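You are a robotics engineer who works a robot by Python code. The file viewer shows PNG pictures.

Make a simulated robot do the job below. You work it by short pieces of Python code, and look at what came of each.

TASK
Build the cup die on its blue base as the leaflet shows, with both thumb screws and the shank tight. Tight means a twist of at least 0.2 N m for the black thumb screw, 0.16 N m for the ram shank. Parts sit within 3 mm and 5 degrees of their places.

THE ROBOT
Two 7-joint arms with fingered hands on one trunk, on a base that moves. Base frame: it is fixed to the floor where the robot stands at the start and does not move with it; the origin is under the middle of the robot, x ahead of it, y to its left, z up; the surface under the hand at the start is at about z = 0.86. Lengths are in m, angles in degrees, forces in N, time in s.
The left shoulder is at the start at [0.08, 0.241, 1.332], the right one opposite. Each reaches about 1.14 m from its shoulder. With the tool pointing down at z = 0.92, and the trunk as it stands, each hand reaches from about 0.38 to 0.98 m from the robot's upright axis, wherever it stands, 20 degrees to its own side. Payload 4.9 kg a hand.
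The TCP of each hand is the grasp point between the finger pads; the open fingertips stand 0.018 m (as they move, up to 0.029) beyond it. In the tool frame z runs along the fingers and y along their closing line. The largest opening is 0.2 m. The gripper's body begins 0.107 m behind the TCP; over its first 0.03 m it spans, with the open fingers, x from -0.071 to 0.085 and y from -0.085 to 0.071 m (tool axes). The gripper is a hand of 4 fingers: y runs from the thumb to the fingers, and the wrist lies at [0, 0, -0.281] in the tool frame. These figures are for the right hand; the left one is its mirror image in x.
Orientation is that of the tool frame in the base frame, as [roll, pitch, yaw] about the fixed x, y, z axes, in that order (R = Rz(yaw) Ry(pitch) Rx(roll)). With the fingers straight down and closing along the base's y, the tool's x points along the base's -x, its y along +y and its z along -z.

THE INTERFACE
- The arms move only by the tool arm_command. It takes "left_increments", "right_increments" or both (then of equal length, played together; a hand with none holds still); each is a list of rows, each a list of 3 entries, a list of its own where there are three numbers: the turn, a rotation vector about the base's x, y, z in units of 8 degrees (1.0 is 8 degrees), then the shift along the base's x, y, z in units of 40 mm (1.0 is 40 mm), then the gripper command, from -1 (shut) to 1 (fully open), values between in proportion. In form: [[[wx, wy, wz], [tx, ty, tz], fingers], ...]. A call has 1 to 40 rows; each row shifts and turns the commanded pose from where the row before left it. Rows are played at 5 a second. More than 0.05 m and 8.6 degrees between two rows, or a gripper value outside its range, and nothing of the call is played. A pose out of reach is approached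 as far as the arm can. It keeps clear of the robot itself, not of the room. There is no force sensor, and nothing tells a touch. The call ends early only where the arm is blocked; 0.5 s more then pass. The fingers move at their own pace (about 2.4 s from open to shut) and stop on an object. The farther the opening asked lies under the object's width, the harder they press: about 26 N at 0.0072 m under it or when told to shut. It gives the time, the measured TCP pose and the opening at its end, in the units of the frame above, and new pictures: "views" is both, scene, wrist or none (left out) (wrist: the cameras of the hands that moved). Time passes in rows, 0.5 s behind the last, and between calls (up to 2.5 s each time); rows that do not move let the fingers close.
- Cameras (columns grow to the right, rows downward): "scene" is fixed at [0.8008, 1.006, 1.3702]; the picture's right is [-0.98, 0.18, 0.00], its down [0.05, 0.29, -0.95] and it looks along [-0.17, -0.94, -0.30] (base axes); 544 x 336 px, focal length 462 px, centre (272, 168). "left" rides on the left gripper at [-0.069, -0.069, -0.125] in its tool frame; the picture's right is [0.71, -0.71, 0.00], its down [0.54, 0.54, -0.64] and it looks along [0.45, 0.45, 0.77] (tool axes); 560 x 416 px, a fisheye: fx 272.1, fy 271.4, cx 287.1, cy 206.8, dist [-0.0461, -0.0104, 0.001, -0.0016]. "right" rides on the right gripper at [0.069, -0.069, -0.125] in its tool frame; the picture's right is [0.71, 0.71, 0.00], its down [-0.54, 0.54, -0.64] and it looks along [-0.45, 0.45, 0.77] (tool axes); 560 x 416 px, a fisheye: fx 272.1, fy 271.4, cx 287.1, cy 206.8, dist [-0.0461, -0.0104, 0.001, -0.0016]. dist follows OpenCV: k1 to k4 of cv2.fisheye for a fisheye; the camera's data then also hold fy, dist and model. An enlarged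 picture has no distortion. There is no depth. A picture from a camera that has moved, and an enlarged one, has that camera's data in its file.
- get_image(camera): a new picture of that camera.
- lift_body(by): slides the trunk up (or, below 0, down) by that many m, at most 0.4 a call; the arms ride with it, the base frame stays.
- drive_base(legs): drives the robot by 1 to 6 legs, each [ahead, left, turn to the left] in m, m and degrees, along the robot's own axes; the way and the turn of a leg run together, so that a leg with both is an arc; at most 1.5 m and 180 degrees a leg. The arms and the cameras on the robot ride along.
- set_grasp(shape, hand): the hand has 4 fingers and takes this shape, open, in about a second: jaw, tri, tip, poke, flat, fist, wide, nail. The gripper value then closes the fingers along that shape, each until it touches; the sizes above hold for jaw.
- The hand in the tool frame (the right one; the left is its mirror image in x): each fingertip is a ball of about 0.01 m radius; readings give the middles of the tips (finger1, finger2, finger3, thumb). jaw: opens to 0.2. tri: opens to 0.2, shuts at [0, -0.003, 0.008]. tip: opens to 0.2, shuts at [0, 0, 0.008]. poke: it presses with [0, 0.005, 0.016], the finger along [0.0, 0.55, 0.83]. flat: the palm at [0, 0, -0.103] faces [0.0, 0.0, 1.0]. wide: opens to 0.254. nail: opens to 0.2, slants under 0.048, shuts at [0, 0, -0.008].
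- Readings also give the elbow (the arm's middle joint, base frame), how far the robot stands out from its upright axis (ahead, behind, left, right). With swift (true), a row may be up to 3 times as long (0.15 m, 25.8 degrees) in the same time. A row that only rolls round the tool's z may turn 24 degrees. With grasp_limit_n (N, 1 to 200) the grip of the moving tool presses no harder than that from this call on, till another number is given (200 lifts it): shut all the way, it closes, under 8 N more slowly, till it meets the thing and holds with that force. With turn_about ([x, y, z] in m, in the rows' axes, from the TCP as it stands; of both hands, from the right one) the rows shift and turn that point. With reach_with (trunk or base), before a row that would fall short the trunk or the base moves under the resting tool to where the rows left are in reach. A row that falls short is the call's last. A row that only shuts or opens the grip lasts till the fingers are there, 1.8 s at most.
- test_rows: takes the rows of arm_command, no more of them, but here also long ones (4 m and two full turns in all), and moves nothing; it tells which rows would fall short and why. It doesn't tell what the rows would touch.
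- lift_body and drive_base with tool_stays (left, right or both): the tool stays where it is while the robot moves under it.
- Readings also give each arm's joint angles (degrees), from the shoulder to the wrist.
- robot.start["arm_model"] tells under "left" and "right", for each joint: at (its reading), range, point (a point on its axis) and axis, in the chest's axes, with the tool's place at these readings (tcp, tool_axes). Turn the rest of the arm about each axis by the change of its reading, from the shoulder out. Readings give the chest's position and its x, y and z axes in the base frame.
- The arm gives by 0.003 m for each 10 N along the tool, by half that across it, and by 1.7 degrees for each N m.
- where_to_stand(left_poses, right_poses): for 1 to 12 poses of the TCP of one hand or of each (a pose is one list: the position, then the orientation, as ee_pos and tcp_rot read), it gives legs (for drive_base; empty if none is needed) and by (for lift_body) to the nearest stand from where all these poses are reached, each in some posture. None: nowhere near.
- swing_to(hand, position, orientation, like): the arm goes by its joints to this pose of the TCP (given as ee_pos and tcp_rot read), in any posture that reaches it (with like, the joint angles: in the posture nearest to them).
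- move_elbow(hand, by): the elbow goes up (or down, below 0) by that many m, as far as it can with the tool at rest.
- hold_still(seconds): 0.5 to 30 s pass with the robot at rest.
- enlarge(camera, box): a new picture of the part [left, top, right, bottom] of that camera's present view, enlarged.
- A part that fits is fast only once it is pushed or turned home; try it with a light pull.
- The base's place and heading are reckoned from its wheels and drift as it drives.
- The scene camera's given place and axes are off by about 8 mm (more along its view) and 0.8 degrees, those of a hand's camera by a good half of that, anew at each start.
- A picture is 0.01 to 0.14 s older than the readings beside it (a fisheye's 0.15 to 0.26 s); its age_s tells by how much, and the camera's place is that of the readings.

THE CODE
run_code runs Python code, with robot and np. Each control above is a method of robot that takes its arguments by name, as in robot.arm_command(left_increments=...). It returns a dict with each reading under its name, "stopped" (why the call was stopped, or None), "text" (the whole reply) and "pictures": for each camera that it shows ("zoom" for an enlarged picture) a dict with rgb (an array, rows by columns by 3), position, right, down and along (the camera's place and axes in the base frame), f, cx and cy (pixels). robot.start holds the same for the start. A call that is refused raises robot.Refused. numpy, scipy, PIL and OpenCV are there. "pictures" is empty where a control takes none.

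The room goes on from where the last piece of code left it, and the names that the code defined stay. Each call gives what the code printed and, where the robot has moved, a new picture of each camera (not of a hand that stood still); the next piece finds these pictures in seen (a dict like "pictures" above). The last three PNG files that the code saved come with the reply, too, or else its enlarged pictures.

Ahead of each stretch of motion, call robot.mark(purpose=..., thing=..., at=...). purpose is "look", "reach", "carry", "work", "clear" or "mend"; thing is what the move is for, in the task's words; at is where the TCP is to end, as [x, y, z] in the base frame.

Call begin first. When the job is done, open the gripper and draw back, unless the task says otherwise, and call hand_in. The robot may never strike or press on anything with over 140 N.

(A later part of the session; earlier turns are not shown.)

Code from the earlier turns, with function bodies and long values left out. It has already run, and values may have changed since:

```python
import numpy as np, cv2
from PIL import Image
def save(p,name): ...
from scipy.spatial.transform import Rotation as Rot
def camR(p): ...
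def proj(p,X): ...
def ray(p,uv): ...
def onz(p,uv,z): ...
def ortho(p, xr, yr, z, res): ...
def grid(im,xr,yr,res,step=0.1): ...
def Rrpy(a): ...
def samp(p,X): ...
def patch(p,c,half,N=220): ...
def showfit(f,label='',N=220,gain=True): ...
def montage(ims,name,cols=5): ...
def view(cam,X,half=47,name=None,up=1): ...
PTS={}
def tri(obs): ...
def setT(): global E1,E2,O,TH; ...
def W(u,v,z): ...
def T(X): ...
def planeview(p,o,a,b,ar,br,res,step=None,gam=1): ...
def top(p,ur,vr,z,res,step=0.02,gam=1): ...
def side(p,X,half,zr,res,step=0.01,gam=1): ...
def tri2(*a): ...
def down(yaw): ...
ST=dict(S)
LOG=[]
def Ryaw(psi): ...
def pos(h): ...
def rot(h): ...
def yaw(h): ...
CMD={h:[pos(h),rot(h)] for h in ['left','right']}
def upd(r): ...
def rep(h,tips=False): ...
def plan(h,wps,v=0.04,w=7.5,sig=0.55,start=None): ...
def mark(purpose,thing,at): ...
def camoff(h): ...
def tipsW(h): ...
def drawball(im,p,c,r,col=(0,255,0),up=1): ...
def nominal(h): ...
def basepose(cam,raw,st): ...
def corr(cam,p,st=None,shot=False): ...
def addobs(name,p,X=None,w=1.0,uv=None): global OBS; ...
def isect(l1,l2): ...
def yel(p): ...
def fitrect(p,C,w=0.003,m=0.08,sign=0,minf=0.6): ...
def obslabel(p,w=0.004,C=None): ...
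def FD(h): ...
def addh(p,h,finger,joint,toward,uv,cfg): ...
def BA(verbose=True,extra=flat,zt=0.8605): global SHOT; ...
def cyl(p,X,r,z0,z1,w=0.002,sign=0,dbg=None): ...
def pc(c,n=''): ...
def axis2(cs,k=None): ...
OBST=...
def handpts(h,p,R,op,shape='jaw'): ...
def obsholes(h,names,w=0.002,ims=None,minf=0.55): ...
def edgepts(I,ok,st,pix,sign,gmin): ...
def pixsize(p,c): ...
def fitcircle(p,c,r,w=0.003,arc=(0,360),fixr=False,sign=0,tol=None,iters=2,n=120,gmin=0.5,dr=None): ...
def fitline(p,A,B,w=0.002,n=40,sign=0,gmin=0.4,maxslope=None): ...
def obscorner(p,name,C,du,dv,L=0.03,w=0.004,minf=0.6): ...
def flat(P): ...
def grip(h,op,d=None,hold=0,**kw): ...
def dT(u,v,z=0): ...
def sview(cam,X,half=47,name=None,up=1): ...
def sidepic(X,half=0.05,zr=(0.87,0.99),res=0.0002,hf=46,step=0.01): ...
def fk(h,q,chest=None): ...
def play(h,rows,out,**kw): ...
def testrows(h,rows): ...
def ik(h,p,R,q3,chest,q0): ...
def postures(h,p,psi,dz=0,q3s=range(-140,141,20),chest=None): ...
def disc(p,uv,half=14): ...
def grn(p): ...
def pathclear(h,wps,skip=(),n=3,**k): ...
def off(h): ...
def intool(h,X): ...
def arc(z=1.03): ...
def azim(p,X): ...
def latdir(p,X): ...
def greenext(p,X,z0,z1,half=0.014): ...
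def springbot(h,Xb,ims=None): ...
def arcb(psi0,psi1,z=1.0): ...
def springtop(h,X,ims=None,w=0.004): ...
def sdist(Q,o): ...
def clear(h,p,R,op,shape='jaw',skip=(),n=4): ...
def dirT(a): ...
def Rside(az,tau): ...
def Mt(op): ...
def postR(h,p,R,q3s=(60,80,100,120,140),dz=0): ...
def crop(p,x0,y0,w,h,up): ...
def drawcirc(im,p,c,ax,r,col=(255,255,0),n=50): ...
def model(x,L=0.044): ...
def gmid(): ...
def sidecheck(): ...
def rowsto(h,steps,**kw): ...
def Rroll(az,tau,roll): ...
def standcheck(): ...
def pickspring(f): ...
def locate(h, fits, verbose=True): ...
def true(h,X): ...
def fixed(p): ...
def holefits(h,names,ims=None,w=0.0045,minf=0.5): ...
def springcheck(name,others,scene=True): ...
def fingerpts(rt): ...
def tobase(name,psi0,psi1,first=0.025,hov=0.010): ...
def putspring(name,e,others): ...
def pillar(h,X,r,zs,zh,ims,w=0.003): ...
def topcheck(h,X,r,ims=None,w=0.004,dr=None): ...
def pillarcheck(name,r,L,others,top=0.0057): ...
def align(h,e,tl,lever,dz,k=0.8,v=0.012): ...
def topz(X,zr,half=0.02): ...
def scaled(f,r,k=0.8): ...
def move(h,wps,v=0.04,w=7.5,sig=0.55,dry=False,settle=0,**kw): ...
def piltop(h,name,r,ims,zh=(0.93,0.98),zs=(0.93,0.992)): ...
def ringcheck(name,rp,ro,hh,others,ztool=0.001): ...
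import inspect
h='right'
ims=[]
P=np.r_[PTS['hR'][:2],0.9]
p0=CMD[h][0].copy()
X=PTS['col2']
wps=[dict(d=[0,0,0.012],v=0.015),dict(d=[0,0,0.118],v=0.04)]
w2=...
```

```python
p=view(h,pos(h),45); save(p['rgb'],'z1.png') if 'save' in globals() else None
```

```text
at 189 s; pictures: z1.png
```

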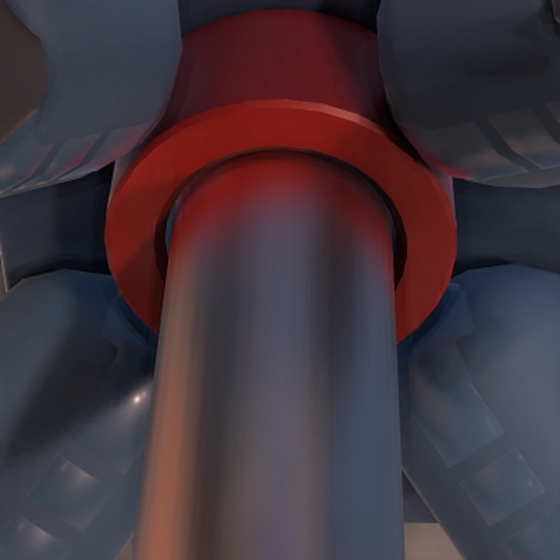

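```python
for L in LOG[-22:]:
    if 'right_fingertips' in L: print(L['time'],L['right_opening'],(np.array(L['right_fingertips'])*1e3).round(1).tolist())
print(np.array(ST['left_fingertips'])*1e3,ST['left_opening'])
```

```text
156.1 0.0152 [[16.6, 0.3, 8.4], [-0.1, 17.5, 7.7], [-16.0, -0.3, 7.7], [0.4, -15.4, 7.1]]
156.8 0.0155 [[16.6, 0.3, 8.4], [0.1, 18.0, 6.6], [-16.0, -0.3, 7.7], [0.4, -15.4, 7.1]]
158.0 0.0375 [[28.2, -0.1, 7.5], [0.3, 29.1, 7.7], [-27.7, 1.0, 7.0], [0.2, -27.9, 8.2]]
161.4 0.038 [[28.8, 0.2, 7.7], [-0.3, 28.5, 7.7], [-28.8, -0.6, 7.9], [-0.2, -29.1, 7.5]]
162.7 0.038 [[28.8, 0.2, 7.7], [-0.3, 28.5, 7.7], [-28.8, -0.6, 7.9], [-0.2, -29.1, 7.5]]
165.3 0.0101 [[14.9, -0.2, 8.1], [-0.1, 16.6, 8.9], [-14.9, 0.0, 7.9], [0.4, -13.5, 8.4]]
168.7 0.0101 [[14.9, -0.2, 8.1], [-0.1, 16.6, 8.9], [-13.9, 0.4, 8.4], [0.4, -13.5, 8.4]]
169.5 0.0101 [[14.9, -0.2, 8.1], [-0.1, 16.6, 8.9], [-13.9, 0.4, 8.4], [0.4, -13.5, 8.4]]
171.1 0.0101 [[14.9, -0.2, 8.1], [-0.8, 14.9, 8.2], [-13.9, 0.4, 8.4], [0.4, -13.5, 8.4]]
171.6 0.0101 [[14.9, -0.2, 8.1], [-0.8, 14.9, 8.2], [-14.4, 0.2, 7.6], [0.4, -13.5, 8.4]]
173.6 0.0368 [[26.6, -0.2, 8.1], [-0.5, 28.4, 7.6], [-27.9, -0.5, 8.4], [-0.5, -27.7, 7.8]]
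176.4 0.0457 [[32.3, -0.6, 7.4], [0.1, 32.3, 8.5], [-31.9, -0.2, 8.1], [0.1, -32.4, 7.0]]
176.9 0.0457 [[32.3, -0.6, 7.4], [0.1, 32.3, 8.5], [-31.9, -0.2, 8.1], [0.1, -32.4, 7.0]]
178.2 0.0433 [[31.6, -0.5, 8.2], [0.2, 31.4, 7.4], [-31.4, -0.5, 8.4], [0.3, -30.8, 8.5]]
179.4 0.0402 [[23.6, 0.8, 3.9], [-0.5, 20.7, 4.5], [-22.8, -0.8, 4.5], [0.1, -24.0, 6.1]]
181.0 0.039 [[21.6, 0.4, 5.3], [-0.1, 21.2, 5.4], [-23.0, -0.4, 4.5], [-0.4, -24.0, 6.5]]
183.5 0.039 [[21.6, 0.4, 5.3], [0.1, 21.9, 5.6], [-23.0, -0.4, 4.5], [0.3, -24.1, 6.3]]
184.6 0.0392 [[21.6, 0.4, 5.3], [0.1, 21.9, 5.6], [-23.0, -0.4, 4.5], [0.3, -24.1, 6.3]]
185.3 0.0392 [[21.6, 0.4, 5.3], [-1.1, 20.9, 4.6], [-23.0, -0.4, 4.5], [0.3, -24.1, 6.3]]
186.3 0.0392 [[21.6, 0.4, 5.3], [-0.3, 22.0, 5.6], [-23.0, -0.4, 4.5], [0.3, -24.1, 6.3]]
188.0 0.0392 [[23.1, 0.9, 5.4], [-0.3, 22.0, 5.6], [-23.0, -0.4, 4.5], [0.3, -24.1, 6.3]]
189.3 0.0458 [[25.6, -0.5, 4.6], [1.0, 25.4, 4.9], [-25.4, 0.1, 4.8], [0.1, -27.9, 5.6]]
[[-32.5  -0.8   8.6]
 [  0.6  31.6   8.3]
 [ 32.    0.2   8.2]
 [ -0.1 -31.5   8.3]] 0.0454
at 189 s; pictures: none, as the robot has not moved
```

```python
grip(h,0.053); rep(h,True)
p=view(h,pos(h),45); save(p['rgb'],'z1.png')
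```

```text
t 190.2 right [ 0.4916 -0.2085  0.9084] T [ 99.3   3.2 908.4] rpy [-180.0, 0.3, 91.5] psi -88.5 open 0.0543 cmd-meas [ 1.8  1.  -3.6] [ 0.3   0.01 -0.1 ]
   q [-66.8, 81.5, 107.1, 131.0, 107.9, 82.8, 111.9] elbow [0.2878, 0.146, 1.2563] chest z 1.332
   tips [[35.1, 0.1, 7.4], [0.9, 36.1, 8.1], [-35.0, 0.2, 8.1], [0.3, -35.2, 7.9]]
at 190 s; pictures: scene, right, z1.png
```

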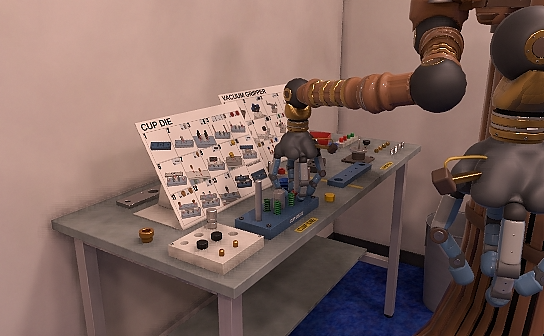

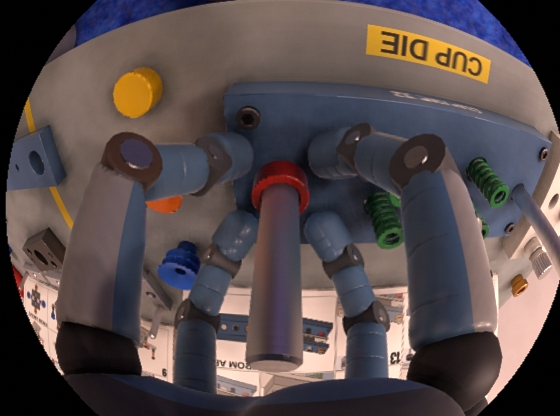

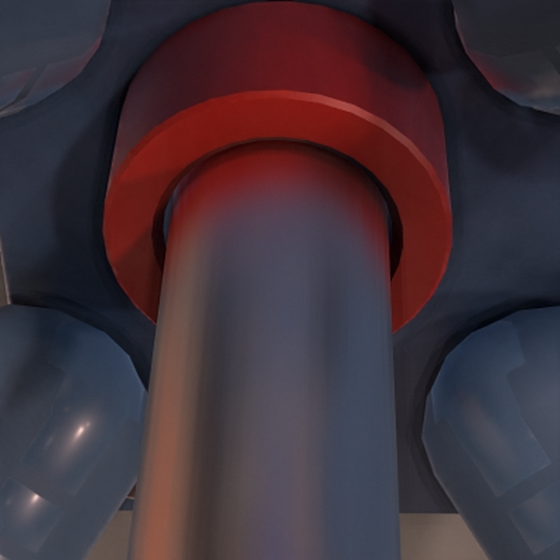

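```python
X=PTS['col2']
wps=[dict(d=[0,0,0.012],v=0.015),dict(d=[0,0,0.122],v=0.04)]
w2=[dict(p=W(0.20,0.075,1.042)),dict(p=np.r_[X[:2]+[0.002,0.0005],0.975],g=0.046),dict(p=np.r_[X[:2]+[0.002,0.0005],0.915],g=0.042,v=0.03)]
pathclear(h,wps+w2,skip=('col1','base'),n=6)
mark('reach','small red stop collar',[X[0],X[1],0.881])
move(h,wps+w2,settle=2); rep(h,True)
ims=[]; f=topcheck(h,X,0.014,ims,0.006)
ims.append(view(h,X,50)['rgb']); montage(ims,'z1.png')
```

```text
clear [(8.1, 'sFR', 'f1'), (11.5, 'pilR', 'th'), (13.4, 'sBR', 'f2'), (19.6, 'orangecup', 'th'), (23.4, 'col2', 'f2'), (28.7, 'bush2', 'f1')]
t 194.2 right [ 0.4717 -0.5148  0.9187] T [334.7 200.1 918.7] rpy [179.9, 0.3, 91.6] psi -88.4 open 0.041 cmd-meas [ 0.5  0.1 -3.7] [ 0.3   0.11 -0.2 ]
   q [-23.2, 81.3, 102.6, 121.9, 104.4, 83.9, 78.0] elbow [0.5008, -0.1068, 1.2541] chest z 1.3282
   tips [[30.1, 0.3, 7.8], [0.8, 31.1, 8.7], [-30.9, -0.1, 8.3], [-0.2, -30.9, 7.3]]
top [335.57 200.51 875.76] dia 27.75 1.0 tool [-0.62 -0.42 42.94]
at 194 s; pictures: scene, right, z1.png
```

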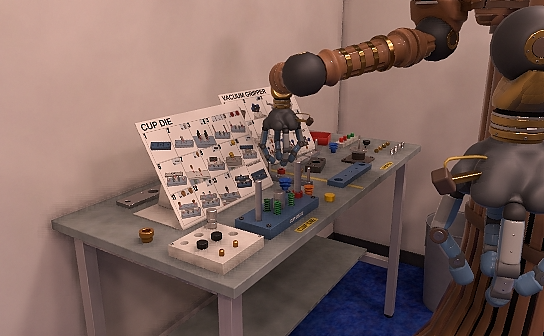

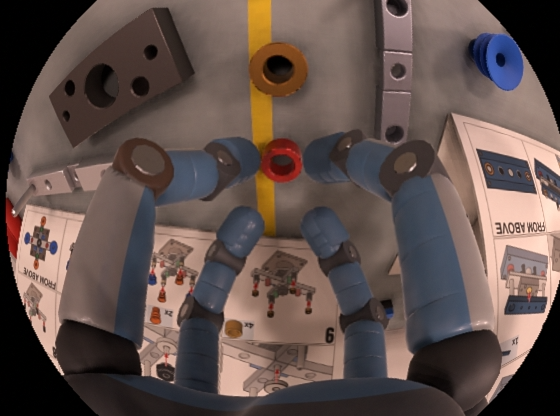

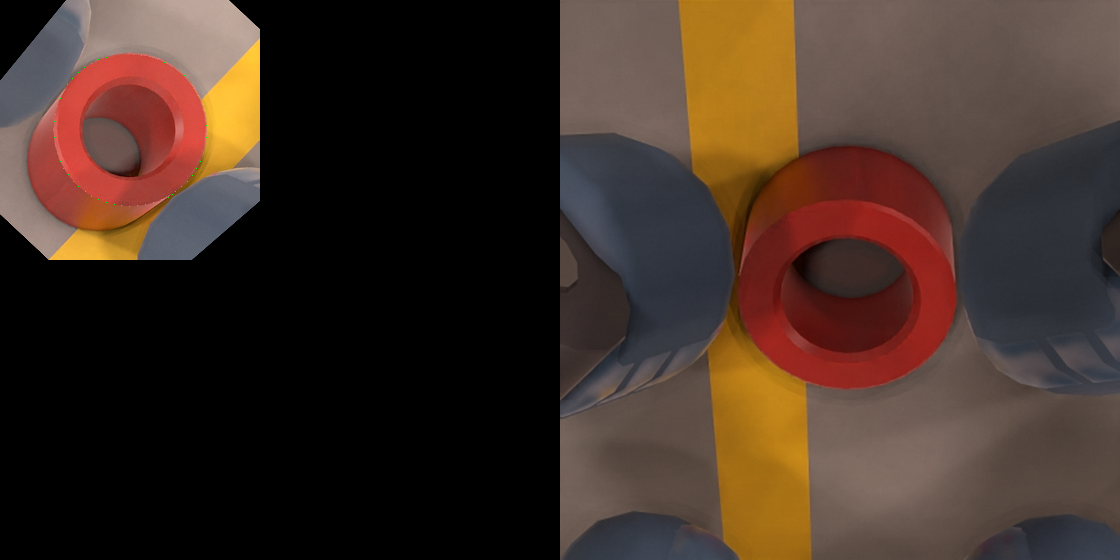

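```python
d=f['c']-pos(h); d[2]=0.8795-pos(h)[2]
move(h,[dict(d=d,v=0.02)],sig=0.45,settle=0); rep(h)
grip(h,0.016,hold=1,grasp_limit_n=12); rep(h,True)
ims=[]; f=topcheck(h,np.r_[pos(h)[:2],0.876],0.014,ims,0.005); ims.append(view(h,pos(h),40)['rgb']); montage(ims,'z1.png')
```

```text
t 195.4 right [ 0.4694 -0.5165  0.8802] T [337.5 199.7 880.2] rpy [-180.0, 0.3, 91.5] psi -88.5 open 0.0416 cmd-meas [ 2.5  0.9 -4.4] [ 0.3   0.01 -0.1 ]
   q [-22.8, 78.4, 105.9, 119.8, 108.3, 82.2, 78.5] elbow [0.4947, -0.1075, 1.228] chest z 1.3282
t 196.8 right [ 0.4697 -0.5159  0.8793] T [336.9 199.5 879.3] rpy [179.9, 0.3, 91.6] psi -88.4 open 0.0252 cmd-meas [ 2.2  0.3 -3.5] [ 0.3   0.11 -0.2 ]
   q [-22.8, 78.4, 106.1, 119.8, 108.5, 82.1, 78.5] elbow [0.4964, -0.1097, 1.2285] chest z 1.3281
   tips [[21.7, -0.6, 6.9], [-0.2, 21.6, 7.2], [-20.7, -1.1, 6.7], [-0.1, -19.9, 6.5]]
top [336.01 200.22 876.  ] dia 28.05 0.69 tool [0.1  1.16 3.3 ]
at 197 s; pictures: scene, right, z1.png
```

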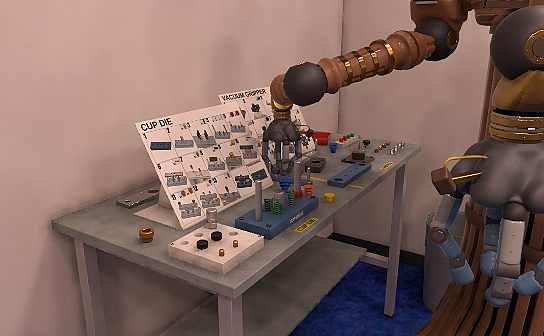

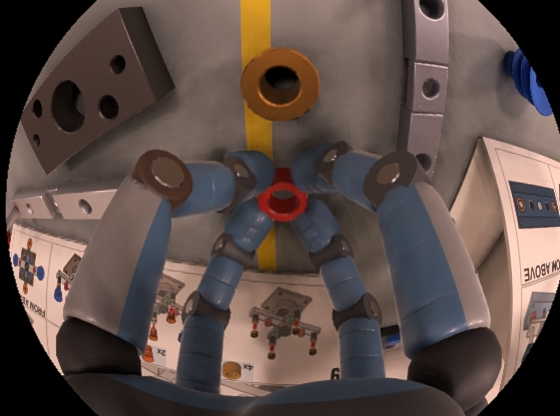

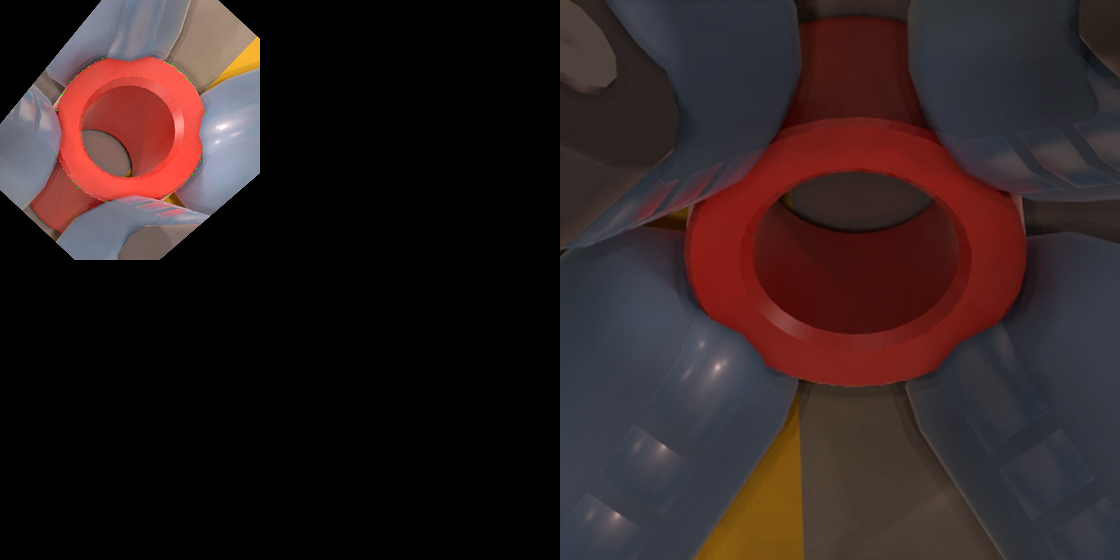

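```python
del OBST['col2']
H=PTS['hL']
wps=[dict(d=[0,0,0.012],v=0.012),dict(d=[0,0,0.08]),dict(p=W(0.21,0.07,1.045)),dict(p=W(0.1,0.01,1.05)),dict(p=np.r_[H[:2]+[0.002,0.0005],1.045]),dict(p=np.r_[H[:2]+[0.002,0.0005],1.019],v=0.015)]
pathclear(h,wps,skip=('table',),n=6); move(h,wps,dry=True)
mark('carry','small red stop collar',[H[0],H[1],0.909])
move(h,wps,settle=2); rep(h,True)
e=ringcheck('hL',0.008,0.014,0.016,['lab'],ztool=0.003)
```

```text
clear [(4.6, 'pilL', 'th'), (11.7, 'bar1', 'f1'), (20.1, 'bush2', 'f1'), (26.3, 'dieblock', 'th'), (32.9, 'pilR', 'f1'), (36.9, 'leaflet', 'f2')]
20 every row is in reach
t 201.9 right [ 0.629  -0.0633  1.0217] T [-100.6    2.4 1021.7] rpy [179.9, 0.3, 91.6] psi -88.4 open 0.0248 cmd-meas [ 0.1  1.9 -2.7] [ 0.3   0.11 -0.2 ]
   q [-69.1, 88.6, 92.5, 108.1, 92.2, 87.8, 139.3] elbow [0.279, 0.1638, 1.3242] chest z 1.3323
   tips [[20.2, 0.1, 6.8], [-0.2, 21.6, 7.2], [-20.7, -1.1, 6.7], [-0.1, -19.9, 6.5]]
fix T [-0.5  -0.78  0.62] [0.   0.01 0.04] res [0.  0.2 0.1 0.1]
hand lat [-0.09 -0.07] dia [15.96 15.95] dDist 0.27 frac [0.8, 0.9] a_T [ 1.   -0.05]
scene lat [0.09 0.23] dia [15.92 15.87] dDist 7.13 frac [0.95, 0.97] a_T [ 0.56 -0.83]
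pillar top T [-100.41   -0.27] 2
top [-101.      2.98 1018.7 ] dia 28.08 0.73 tool [-0.09  0.67  3.  ]
bottom-top [0.03 0.83] 0.66
offset T -1.1 2.46 height 5.3 scene lat -2.65
at 202 s; pictures: scene, right, z1.png
```

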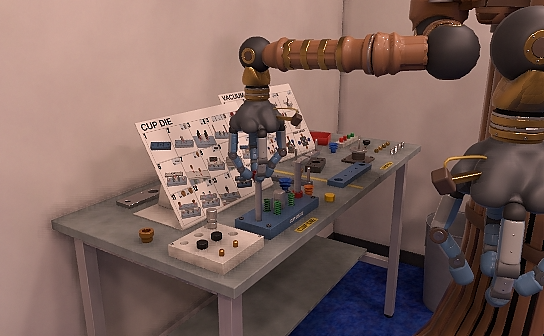

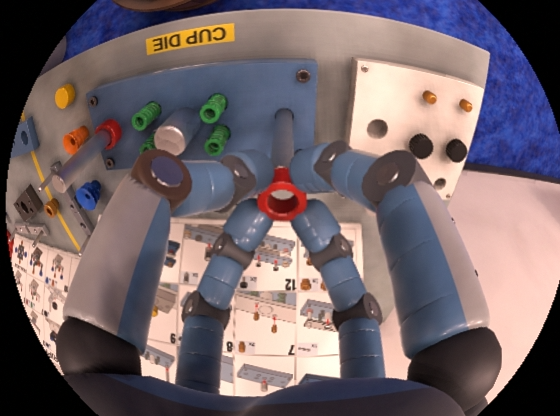

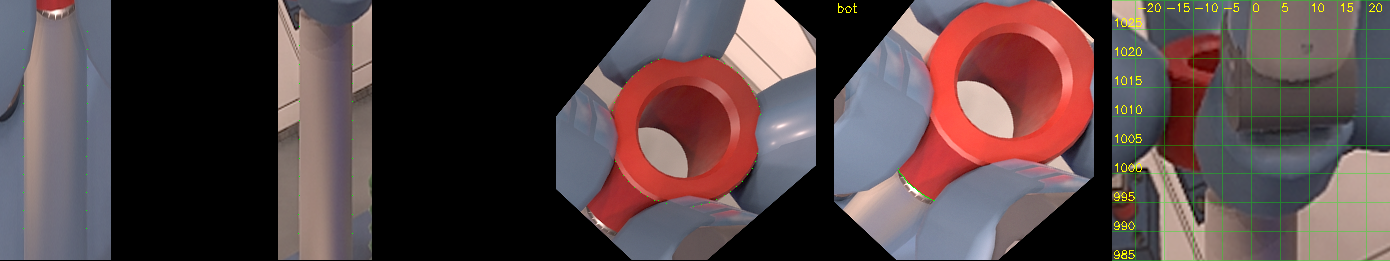

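```python
move(h,[dict(d=dT(0.0008,-0.0020,-0.002),v=0.005),dict(d=dT(0,0,-0.004),v=0.005)],sig=0.3,settle=1); rep(h,True)
e=ringcheck('hL',0.008,0.014,0.016,['lab'],ztool=0.003)
```

```text
t 202.8 right [ 0.6263 -0.0611  1.016 ] T [-1.003e+02 -1.000e+00  1.016e+03] rpy [179.9, 0.3, 91.6] psi -88.4 open 0.0248 cmd-meas [ 0.8  0.6 -3. ] [ 0.3   0.11 -0.2 ]
   q [-69.4, 88.3, 93.0, 108.4, 92.7, 87.4, 139.3] elbow [0.2768, 0.1639, 1.3178] chest z 1.3323
   tips [[20.2, 0.1, 6.8], [-0.2, 21.6, 7.2], [-20.7, -1.1, 6.7], [-0.1, -19.9, 6.5]]
fix T [0.94 0.16 2.24] [-0.01  0.02  0.05] res [0.  0.2 0.1 0.1]
hand lat [-0.08 -0.08] dia [15.98 15.95] dDist 0.22 frac [0.55, 0.85] a_T [ 1.   -0.03]
scene lat [0.1  0.22] dia [15.92 15.85] dDist 7.82 frac [0.95, 0.88] a_T [ 0.56 -0.83]
pillar top T [-100.41   -0.26] 2
top [-1.0071e+02 -4.4000e-01  1.0130e+03] dia 28.03 0.74 tool [-0.14  0.7   3.  ]
bottom-top [-0.02  0.79] 0.66
offset T 0.65 -0.02 height 1.2 scene lat 0.38
at 203 s; pictures: scene, right, z1.png
```

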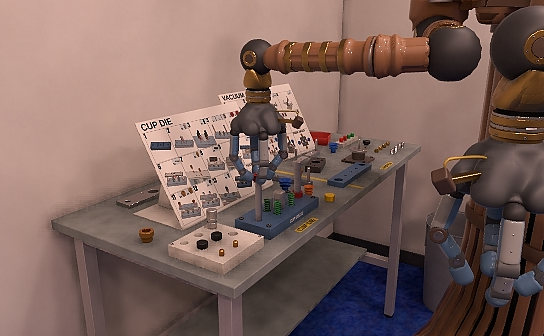

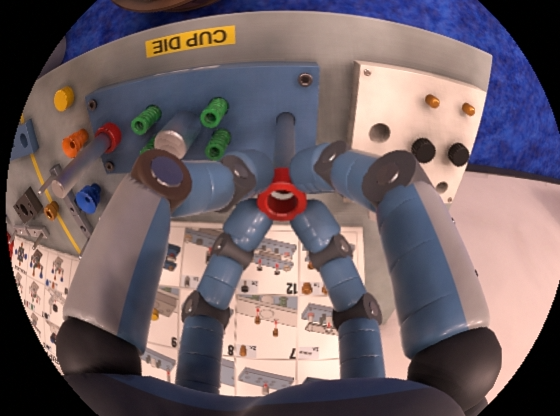

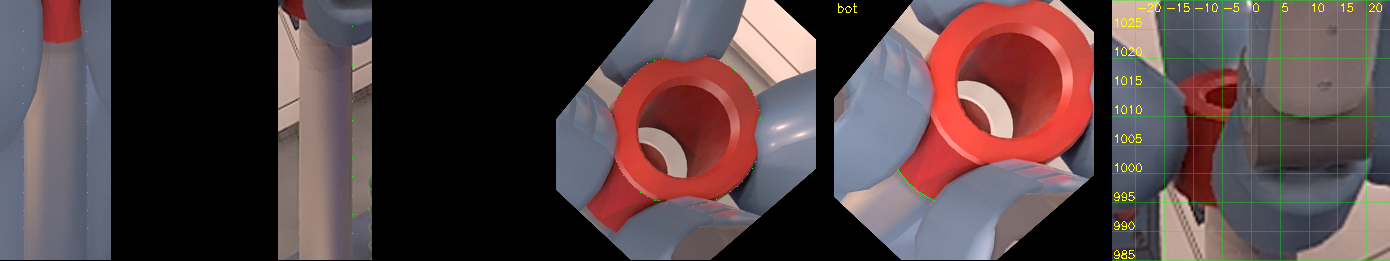

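```python
move(h,[dict(d=dT(0,0,-0.016),v=0.007)],sig=0.3,settle=0); rep(h,True)
ims=[]; f=topcheck(h,pos(h)-[0,0,0.003],0.014,ims,0.005); ims.append(view(h,pos(h),40)['rgb']); montage(ims,'z1.png')
```

```text
t 204.0 right [ 0.6254 -0.0615  0.9995] T [-99.4  -1.4 999.5] rpy [179.9, 0.3, 91.6] psi -88.4 open 0.0248 cmd-meas [ 1.7  1.  -2.5] [ 0.3   0.11 -0.2 ]
   q [-69.5, 87.3, 94.4, 108.3, 94.0, 86.4, 139.4] elbow [0.2719, 0.1622, 1.3093] chest z 1.3323
   tips [[20.2, 0.1, 6.8], [-0.2, 21.6, 7.2], [-20.7, -1.1, 6.7], [-0.1, -19.9, 6.5]]
top [-9.978e+01 -6.800e-01  9.965e+02] dia 28.05 0.76 tool [-0.25  0.78  3.  ]
at 204 s; pictures: scene, right, z1.png
```

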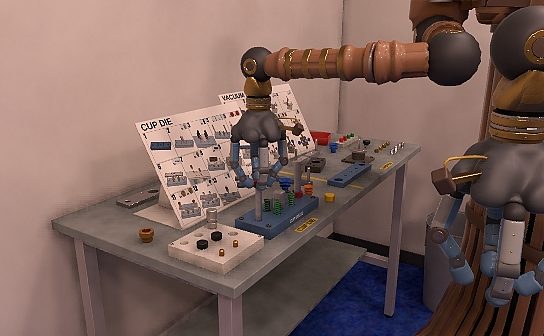

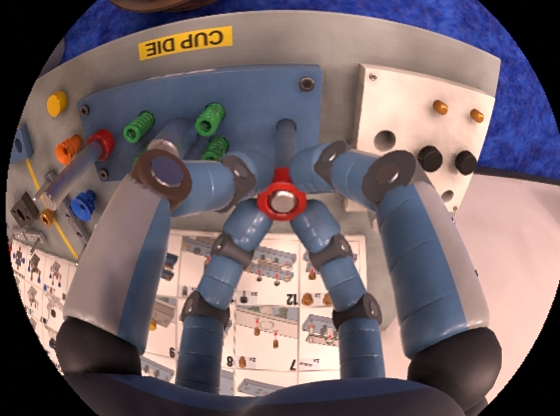

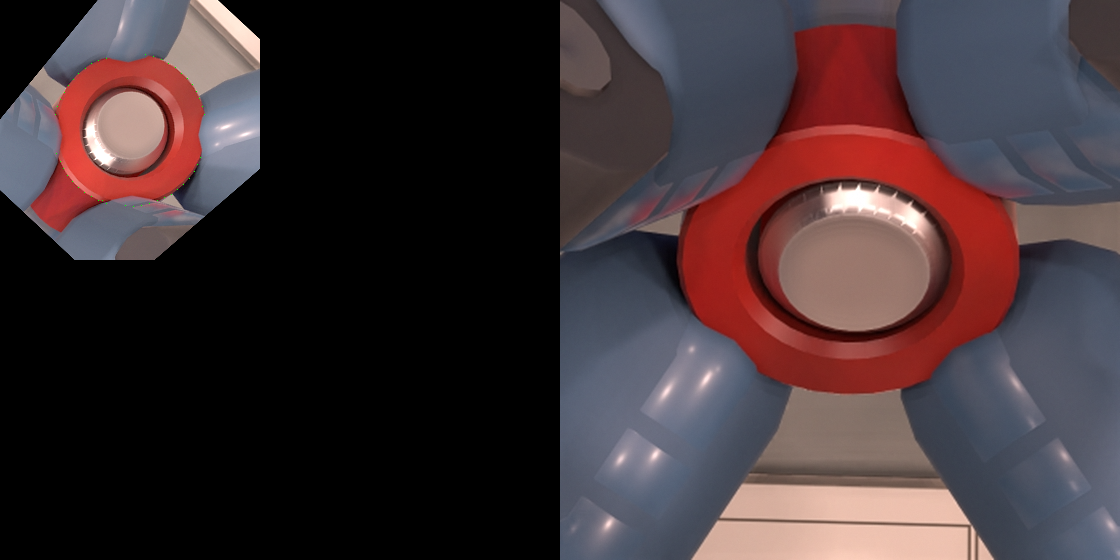

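```python
wps=[dict(d=dT(-0.0003,0.0003,-0.081),v=0.025),dict(d=dT(0,0,-0.0095),v=0.008)]
pathclear(h,wps,skip=('pilL','base'),n=5)
move(h,wps,sig=0.4,settle=0); rep(h,True)
ims=[]; f=topcheck(h,pos(h)-[0,0,0.003],0.014,ims,0.005)
P=np.r_[PTS['hL'][:2],0.9]
ims.append(side(view('scene',P,45),P,0.03,(0.88,0.94),0.00023,0.005,0.8)); montage(ims,'z1.png')
```

```text
clear [(14.5, 'sBL', 'f3'), (15.0, 'sFL', 'th'), (27.3, 'table', 'f1'), (32.1, 'tray', 'f2'), (39.7, 'shank', 'f2')]
t 205.7 right [ 0.6261 -0.0603  0.9082] T [-100.8   -1.7  908.2] rpy [179.9, 0.3, 91.6] psi -88.4 open 0.0248 cmd-meas [ 1.4 -0.2 -1.7] [ 0.3   0.11 -0.2 ]
   q [-69.0, 81.4, 101.0, 105.4, 101.4, 81.6, 140.4] elbow [0.2765, 0.1571, 1.2585] chest z 1.3322
   tips [[21.0, -1.2, 7.0], [0.9, 21.5, 7.3], [-20.6, 0.5, 6.7], [-0.1, -19.9, 6.5]]
top [-101.39   -1.28  905.2 ] dia 28.05 0.57 tool [0.13 0.76 3.  ]
at 206 s; pictures: scene, right, z1.png
```

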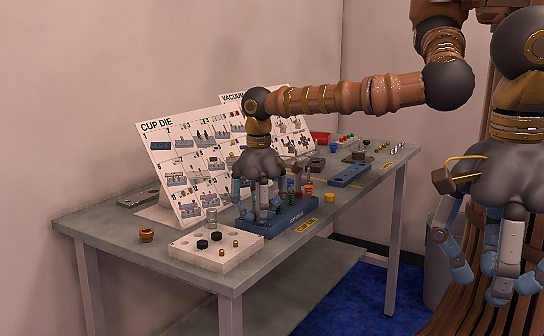

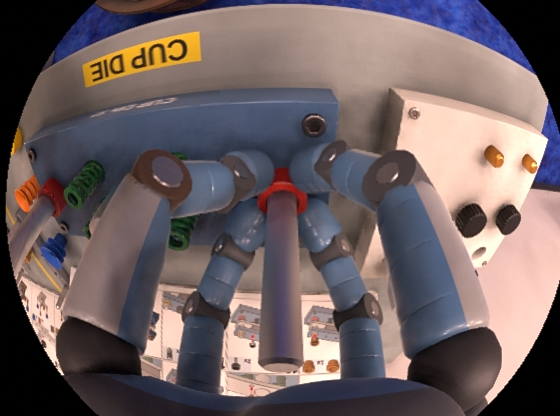

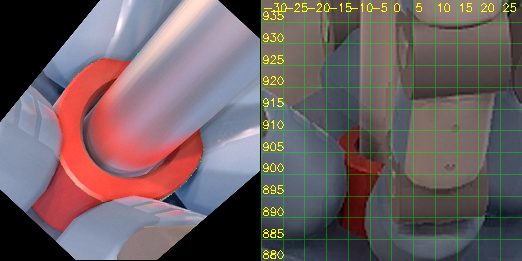

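```python
OBST['col2']=('c',-0.1,0,0.014,0.907)
mark('clear','small red stop collar',CMD[h][0]+[0,0,0.14])
grip(h,0.046); rep(h,True)
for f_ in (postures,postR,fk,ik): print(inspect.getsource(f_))
print(robot.start['arm_model']['right'])
print({k:v for k,v in ST.items() if 'left' not in k and 'right' not in k})
```

```text
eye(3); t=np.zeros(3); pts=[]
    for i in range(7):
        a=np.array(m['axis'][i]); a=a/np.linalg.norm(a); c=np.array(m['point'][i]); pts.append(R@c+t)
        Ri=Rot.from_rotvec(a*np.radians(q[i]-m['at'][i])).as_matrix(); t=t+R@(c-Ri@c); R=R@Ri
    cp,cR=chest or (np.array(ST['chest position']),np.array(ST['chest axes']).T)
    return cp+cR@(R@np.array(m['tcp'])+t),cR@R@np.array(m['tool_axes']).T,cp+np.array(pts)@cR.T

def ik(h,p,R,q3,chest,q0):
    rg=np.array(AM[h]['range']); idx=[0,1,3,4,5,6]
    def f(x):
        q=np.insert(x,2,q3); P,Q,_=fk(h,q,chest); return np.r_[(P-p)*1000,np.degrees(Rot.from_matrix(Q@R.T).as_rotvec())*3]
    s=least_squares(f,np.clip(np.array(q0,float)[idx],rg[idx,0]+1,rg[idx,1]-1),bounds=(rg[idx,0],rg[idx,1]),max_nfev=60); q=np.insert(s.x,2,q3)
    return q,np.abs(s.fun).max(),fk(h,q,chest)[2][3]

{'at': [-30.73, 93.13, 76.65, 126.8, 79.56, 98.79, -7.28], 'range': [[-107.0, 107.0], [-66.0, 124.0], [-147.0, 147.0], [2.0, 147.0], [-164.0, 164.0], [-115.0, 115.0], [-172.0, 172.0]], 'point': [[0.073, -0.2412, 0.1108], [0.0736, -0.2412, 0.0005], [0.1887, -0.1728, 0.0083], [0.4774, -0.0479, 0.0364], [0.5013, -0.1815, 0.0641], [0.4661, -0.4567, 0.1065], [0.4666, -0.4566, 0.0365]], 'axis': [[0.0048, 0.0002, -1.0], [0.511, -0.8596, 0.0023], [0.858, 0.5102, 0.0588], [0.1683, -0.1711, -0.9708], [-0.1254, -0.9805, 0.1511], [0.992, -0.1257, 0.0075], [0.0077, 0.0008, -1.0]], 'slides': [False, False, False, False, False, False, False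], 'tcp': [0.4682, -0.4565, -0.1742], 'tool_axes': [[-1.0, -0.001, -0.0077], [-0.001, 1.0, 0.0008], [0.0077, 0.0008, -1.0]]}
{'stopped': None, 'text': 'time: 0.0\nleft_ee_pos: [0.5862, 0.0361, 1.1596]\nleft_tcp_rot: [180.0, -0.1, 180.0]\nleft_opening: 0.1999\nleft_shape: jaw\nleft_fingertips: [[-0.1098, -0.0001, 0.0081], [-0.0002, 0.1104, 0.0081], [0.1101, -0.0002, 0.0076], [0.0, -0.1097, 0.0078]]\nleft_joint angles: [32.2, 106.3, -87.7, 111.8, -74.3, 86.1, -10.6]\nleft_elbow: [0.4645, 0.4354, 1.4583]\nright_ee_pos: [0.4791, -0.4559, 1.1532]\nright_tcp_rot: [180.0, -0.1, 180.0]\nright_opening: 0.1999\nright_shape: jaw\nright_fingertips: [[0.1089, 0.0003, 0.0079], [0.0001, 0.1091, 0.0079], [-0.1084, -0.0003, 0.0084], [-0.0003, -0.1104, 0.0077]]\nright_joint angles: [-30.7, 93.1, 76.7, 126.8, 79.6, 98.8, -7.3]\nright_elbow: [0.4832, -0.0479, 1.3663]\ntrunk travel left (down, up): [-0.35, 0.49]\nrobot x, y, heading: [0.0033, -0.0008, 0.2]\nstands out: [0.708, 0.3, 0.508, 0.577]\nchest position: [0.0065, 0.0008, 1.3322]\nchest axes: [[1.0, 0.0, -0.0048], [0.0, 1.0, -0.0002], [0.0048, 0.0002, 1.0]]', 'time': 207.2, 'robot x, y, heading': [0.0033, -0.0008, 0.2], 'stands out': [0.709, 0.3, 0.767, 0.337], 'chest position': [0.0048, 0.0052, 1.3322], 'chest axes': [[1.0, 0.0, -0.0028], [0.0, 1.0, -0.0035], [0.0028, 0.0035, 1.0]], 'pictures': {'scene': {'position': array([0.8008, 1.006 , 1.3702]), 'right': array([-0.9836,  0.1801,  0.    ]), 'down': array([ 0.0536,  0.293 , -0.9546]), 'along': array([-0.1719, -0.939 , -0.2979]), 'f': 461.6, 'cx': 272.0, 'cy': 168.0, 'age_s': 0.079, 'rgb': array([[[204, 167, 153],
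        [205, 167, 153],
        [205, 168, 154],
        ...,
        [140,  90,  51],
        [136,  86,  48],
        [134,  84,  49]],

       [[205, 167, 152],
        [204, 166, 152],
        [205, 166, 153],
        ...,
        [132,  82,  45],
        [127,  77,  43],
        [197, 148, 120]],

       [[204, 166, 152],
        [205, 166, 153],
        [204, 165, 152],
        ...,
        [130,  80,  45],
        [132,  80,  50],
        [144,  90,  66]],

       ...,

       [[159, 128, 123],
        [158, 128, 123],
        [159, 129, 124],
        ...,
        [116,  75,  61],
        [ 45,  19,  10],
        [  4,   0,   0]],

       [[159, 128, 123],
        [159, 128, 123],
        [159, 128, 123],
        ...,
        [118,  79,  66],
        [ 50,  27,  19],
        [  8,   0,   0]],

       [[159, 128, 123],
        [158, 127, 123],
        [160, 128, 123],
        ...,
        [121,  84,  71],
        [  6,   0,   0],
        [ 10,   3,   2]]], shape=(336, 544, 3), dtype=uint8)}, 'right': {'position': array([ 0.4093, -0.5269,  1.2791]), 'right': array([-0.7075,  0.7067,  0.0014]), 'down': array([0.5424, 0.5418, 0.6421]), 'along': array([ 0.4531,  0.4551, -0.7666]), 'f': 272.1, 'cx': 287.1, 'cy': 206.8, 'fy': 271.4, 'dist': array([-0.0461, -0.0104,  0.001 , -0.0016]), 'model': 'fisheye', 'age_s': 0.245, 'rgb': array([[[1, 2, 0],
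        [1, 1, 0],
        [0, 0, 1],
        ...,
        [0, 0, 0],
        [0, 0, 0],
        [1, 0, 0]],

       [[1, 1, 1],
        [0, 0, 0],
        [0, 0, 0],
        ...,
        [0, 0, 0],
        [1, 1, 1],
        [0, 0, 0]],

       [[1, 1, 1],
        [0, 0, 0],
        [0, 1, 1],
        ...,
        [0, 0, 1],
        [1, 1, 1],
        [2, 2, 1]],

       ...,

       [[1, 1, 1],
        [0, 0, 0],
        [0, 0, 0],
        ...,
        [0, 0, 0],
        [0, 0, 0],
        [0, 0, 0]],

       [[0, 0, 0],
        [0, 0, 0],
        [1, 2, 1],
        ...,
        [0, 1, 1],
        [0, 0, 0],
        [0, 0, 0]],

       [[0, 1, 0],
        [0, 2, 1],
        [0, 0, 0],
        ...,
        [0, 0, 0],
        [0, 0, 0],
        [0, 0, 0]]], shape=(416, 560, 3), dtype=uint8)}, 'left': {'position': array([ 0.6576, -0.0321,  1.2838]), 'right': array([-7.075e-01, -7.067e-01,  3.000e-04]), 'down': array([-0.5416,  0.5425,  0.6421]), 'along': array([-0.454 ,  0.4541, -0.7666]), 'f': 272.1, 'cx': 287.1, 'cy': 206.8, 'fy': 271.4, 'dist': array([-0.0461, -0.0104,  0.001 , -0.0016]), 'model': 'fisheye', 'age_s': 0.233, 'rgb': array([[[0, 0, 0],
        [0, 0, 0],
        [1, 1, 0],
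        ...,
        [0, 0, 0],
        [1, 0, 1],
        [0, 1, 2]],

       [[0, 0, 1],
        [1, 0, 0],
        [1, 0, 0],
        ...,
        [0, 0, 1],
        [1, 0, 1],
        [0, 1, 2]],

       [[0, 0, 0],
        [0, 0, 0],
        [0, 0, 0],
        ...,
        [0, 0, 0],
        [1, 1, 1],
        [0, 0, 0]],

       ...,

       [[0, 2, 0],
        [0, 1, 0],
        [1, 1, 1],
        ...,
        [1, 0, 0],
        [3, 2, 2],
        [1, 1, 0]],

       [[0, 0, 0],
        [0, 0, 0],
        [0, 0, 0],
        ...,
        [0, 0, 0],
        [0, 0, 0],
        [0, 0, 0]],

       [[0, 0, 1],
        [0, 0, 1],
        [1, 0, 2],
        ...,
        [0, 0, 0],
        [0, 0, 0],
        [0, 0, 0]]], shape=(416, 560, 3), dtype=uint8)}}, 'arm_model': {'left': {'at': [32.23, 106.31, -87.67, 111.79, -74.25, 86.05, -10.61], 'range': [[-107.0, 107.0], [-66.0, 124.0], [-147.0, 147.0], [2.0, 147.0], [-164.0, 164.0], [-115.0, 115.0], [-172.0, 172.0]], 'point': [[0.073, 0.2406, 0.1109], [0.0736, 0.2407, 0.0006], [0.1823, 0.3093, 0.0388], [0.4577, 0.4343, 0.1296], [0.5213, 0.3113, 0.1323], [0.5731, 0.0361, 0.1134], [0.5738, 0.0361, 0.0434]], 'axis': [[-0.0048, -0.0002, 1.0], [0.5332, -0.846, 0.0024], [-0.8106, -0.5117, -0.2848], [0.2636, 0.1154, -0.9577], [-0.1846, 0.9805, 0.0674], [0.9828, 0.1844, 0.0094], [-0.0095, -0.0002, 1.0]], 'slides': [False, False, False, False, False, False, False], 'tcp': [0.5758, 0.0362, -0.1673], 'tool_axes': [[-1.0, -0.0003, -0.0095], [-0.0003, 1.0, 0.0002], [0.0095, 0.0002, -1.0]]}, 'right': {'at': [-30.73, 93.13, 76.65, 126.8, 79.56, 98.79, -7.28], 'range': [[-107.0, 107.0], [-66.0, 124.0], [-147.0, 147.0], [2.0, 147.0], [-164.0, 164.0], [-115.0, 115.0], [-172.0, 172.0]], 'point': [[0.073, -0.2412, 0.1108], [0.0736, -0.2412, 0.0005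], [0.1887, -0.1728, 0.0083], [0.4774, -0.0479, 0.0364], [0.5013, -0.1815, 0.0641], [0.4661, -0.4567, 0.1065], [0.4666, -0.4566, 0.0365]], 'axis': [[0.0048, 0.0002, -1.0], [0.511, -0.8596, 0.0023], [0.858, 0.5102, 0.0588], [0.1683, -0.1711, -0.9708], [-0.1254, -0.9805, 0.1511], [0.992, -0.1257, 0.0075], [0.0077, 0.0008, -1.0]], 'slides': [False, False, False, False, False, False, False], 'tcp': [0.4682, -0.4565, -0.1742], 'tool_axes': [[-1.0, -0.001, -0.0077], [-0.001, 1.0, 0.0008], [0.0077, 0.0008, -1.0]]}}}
at 207 s; pictures: scene, right
```

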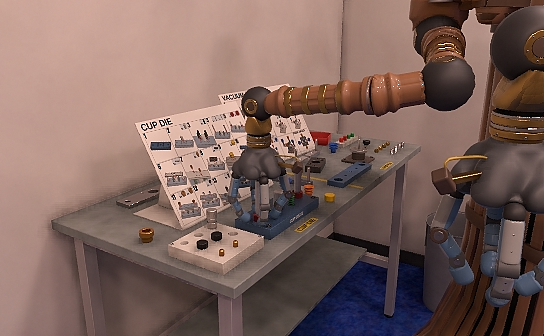

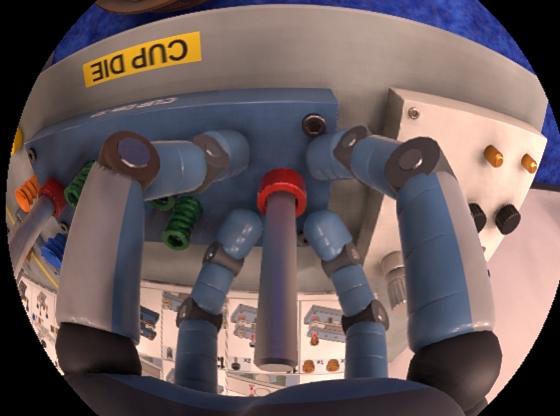

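```python
rep(h,True)
p=view('scene',W(-0.055,0.43,0.87),170); save(p,'z1.png')
```

```text
t 207.2 right [ 0.6258 -0.0601  0.9078] T [-100.7   -2.1  907.8] rpy [-180.0, 0.3, 91.6] psi -88.4 open 0.0471 cmd-meas [ 1.7 -0.4 -1.3] [ 0.3   0.01 -0.2 ]
   q [-69.0, 81.4, 101.0, 105.4, 101.4, 81.6, 140.4] elbow [0.2765, 0.1571, 1.2585] chest z 1.3322
   tips [[26.4, 0.3, 4.3], [0.7, 27.2, 6.0], [-26.9, -0.4, 5.9], [0.4, -31.0, 7.4]]
at 207 s; pictures: z1.png
```

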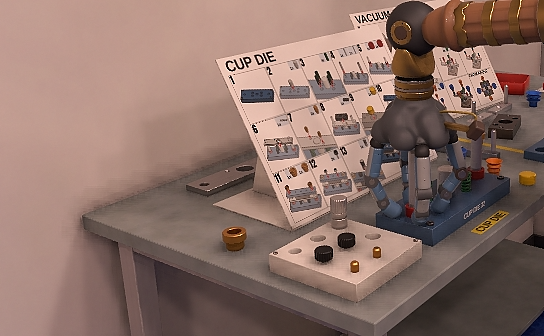

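```python
pS=view('scene',W(-0.11,0.43,0.87),42)
im=Image.fromarray(pS['rgb']); im.resize((im.width*2,im.height*2),Image.LANCZOS).save('z1.png')
pT=view('scene',W(-0.11,0.40,0.87),75)
save(top(pT,(-0.25,0.1),(0.25,0.56),0.8705,0.0004,0.02),'z2.png')
```

```text
at 207 s; pictures: z1.png, z2.png
```

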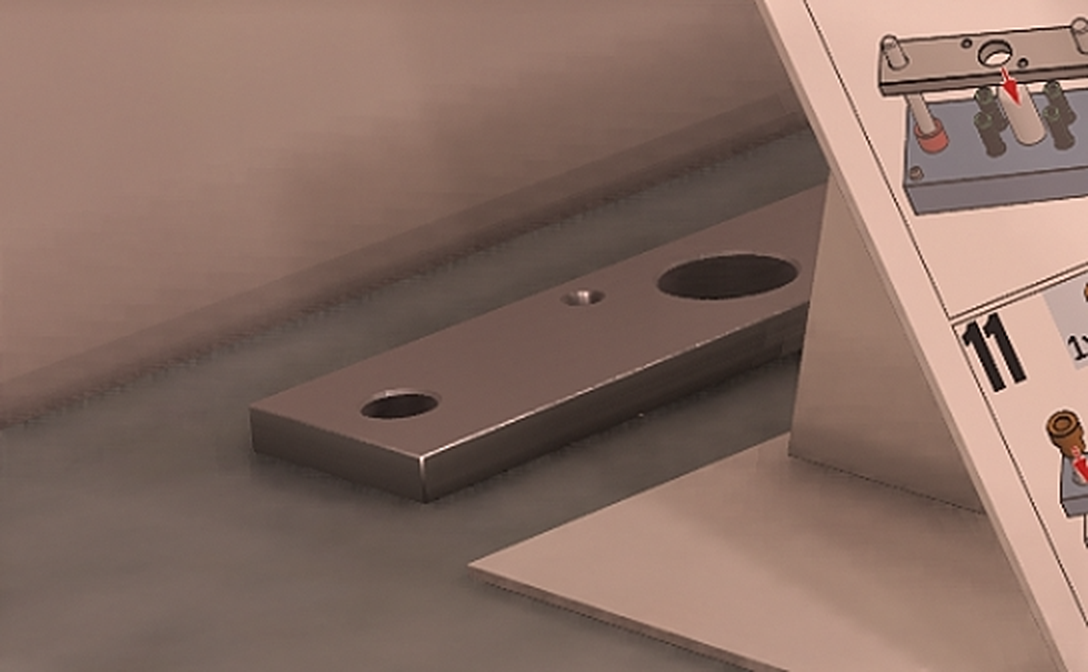

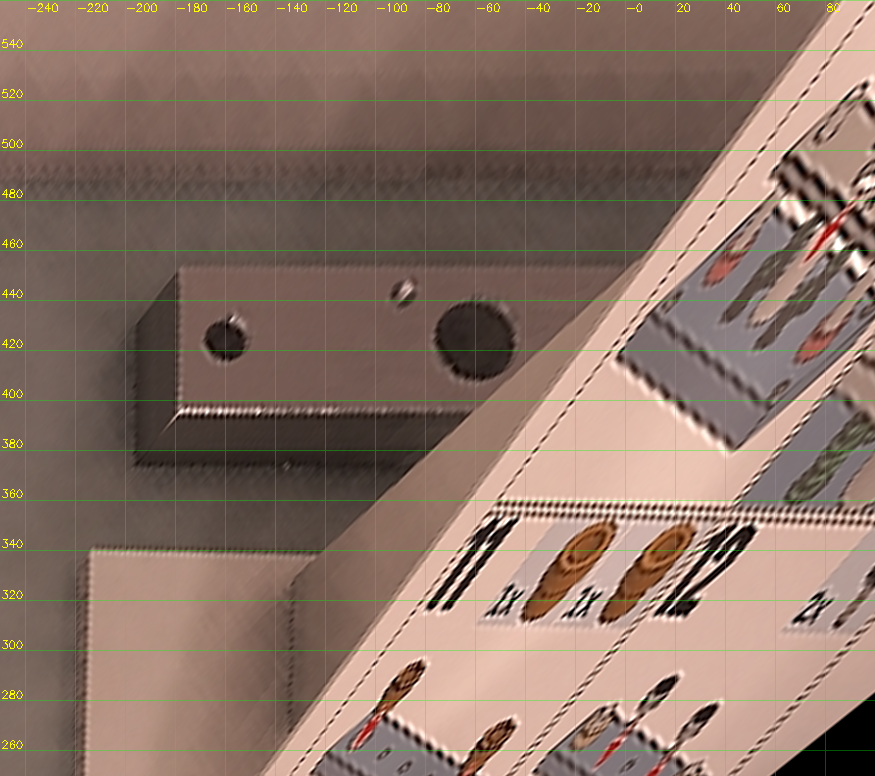

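```python
PTS['strip']=W(-0.060,0.4245,0.8705)
cp0=np.array(ST['chest position']); cR0=np.array(ST['chest axes']).T
def stand(du,dv,dz,turn=0):
    Rz=Rot.from_euler('z',turn,degrees=True).as_matrix(); return (cp0+dT(du,dv,dz),Rz@cR0)
def solve(h,p,psi,chest,q3):
    rng=np.random.default_rng(0); best=None
    for k in range(6):
        r=ik(h,p,Ryaw(psi),q3,chest,[rng.uniform(-70,10),rng.uniform(50,100),q3,100,q3,70,rng.uniform(-60,60)])
        if r[0][5]>0 and (best is None or r[1]<best[1]): best=r
        if best is not None and best[1]<2: break
    return best
def leafgap(h,q,chest):
    P=fk(h,q,chest)[2]; L=np.linspace(P[3],P[5],60); Q=np.array([T(x) for x in L])
    return np.sqrt((Q[:,1]-.304)**2+(Q[:,2]-1.127)**2+np.maximum(np.maximum(-.205-Q[:,0],Q[:,0]-.217),0)**2).min()
for du,dv,dz,tn in [(0,0,0,0),(-.1,0,.1,0),(-.15,0,.1,0),(-.15,0,.2,0),(-.2,0,.15,0),(-.2,0,.2,0),(-.15,.04,.15,0),(-.25,0,.2,0),(0,0,.1,15),(-.1,0,.15,15)]:
    ch=stand(du,dv,dz,tn); print((du,dv,dz,tn))
    for q3 in (60,90,120):
        r=solve(h,W(-.06,.4245,.878),1.4,ch,q3)
        if r: print('    ',r[0].round().astype(int).tolist(),round(r[1],1),T(r[2]).round(2),'gap',round(leafgap(h,r[0],ch)*1e3))
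```

```text
(0, 0, 0, 0)
     [0, 72, 60, 23, 124, 85, 68] 0.0 [0.13 0.06 1.22] gap 51
     [-1, 78, 90, 23, 95, 79, 66] 0.0 [0.12 0.06 1.24] gap 58
     [0, 84, 120, 23, 65, 73, 67] 0.0 [0.13 0.07 1.26] gap 65
(-0.1, 0, 0.1, 0)
     [-1, 60, 60, 40, 131, 84, 56] 0.0 [0.05 0.03 1.23] gap 52
     [-4, 70, 90, 40, 104, 75, 51] 0.0 [0.02 0.04 1.28] gap 66
     [-1, 80, 120, 40, 73, 63, 51] 0.0 [0.02 0.06 1.33] gap 80
(-0.15, 0, 0.1, 0)
     [-2, 56, 60, 49, 134, 88, 50] 0.0 [0.   0.02 1.2 ] gap 45
     [-6, 68, 90, 49, 107, 76, 43] 0.0 [-0.03  0.03  1.27] gap 63
     [-2, 81, 120, 49, 77, 62, 43] 0.0 [-0.04  0.05  1.34] gap 83
(-0.15, 0, 0.2, 0)
     [7, 57, 60, 28, 131, 73, 57] 0.0 [0.05 0.05 1.31] gap 74
     [5, 63, 90, 28, 103, 67, 54] 0.0 [0.04 0.06 1.33] gap 80
     [7, 70, 120, 28, 72, 59, 54] 0.0 [0.03 0.08 1.36] gap 88
(-0.2, 0, 0.15, 0)
     [1, 52, 60, 49, 136, 84, 47] 0.0 [-0.02  0.02  1.23] gap 52
     [-3, 64, 90, 49, 110, 74, 39] 0.0 [-0.06  0.03  1.29] gap 68
     [1, 77, 120, 49, 80, 59, 38] 0.0 [-0.06  0.06  1.36] gap 87
(-0.2, 0, 0.2, 0)
     [5, 52, 60, 39, 135, 77, 50] 0.0 [0.   0.03 1.28] gap 65
     [2, 62, 90, 39, 109, 69, 44] 0.0 [-0.03  0.04  1.32] gap 77
     [5, 72, 120, 39, 78, 57, 43] 0.0 [-0.03  0.07  1.37] gap 90
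(-0.15, 0.04, 0.15, 0)
     [-7, 50, 60, 55, 139, 87, 50] 0.0 [0.   0.02 1.21] gap 47
     [-11, 63, 90, 55, 113, 75, 41] 0.0 [-0.05  0.03  1.28] gap 66
     [-7, 78, 120, 55, 83, 59, 39] 0.0 [-0.06  0.07  1.37] gap 88
(-0.25, 0, 0.2, 0)
     [5, 50, 60, 46, 138, 80, 44] 0.0 [-0.04  0.02  1.26] gap 60
     [1, 60, 90, 46, 112, 70, 37] 0.0 [-0.08  0.04  1.31] gap 74
     [5, 73, 120, 46, 82, 57, 35] 0.0 [-0.08  0.07  1.38] gap 91
(0, 0, 0.1, 15)
     [10, 60, 60, 41, 131, 85, 59] 0.0 [0.07 0.04 1.23] gap 52
     [7, 69, 90, 41, 104, 75, 54] 0.0 [0.04 0.04 1.28] gap 66
     [10, 80, 120, 41, 73, 63, 54] 0.0 [0.04 0.06 1.34] gap 81
(-0.1, 0, 0.15, 15)
     [11, 51, 60, 52, 137, 86, 49] 0.0 [0.   0.02 1.22] gap 50
     [7, 64, 90, 52, 111, 74, 42] 0.0 [-0.04  0.03  1.29] gap 67
     [11, 77, 120, 52, 81, 59, 40] 0.0 [-0.05  0.07  1.37] gap 88
at 207 s; pictures: none, as the robot has not moved
```

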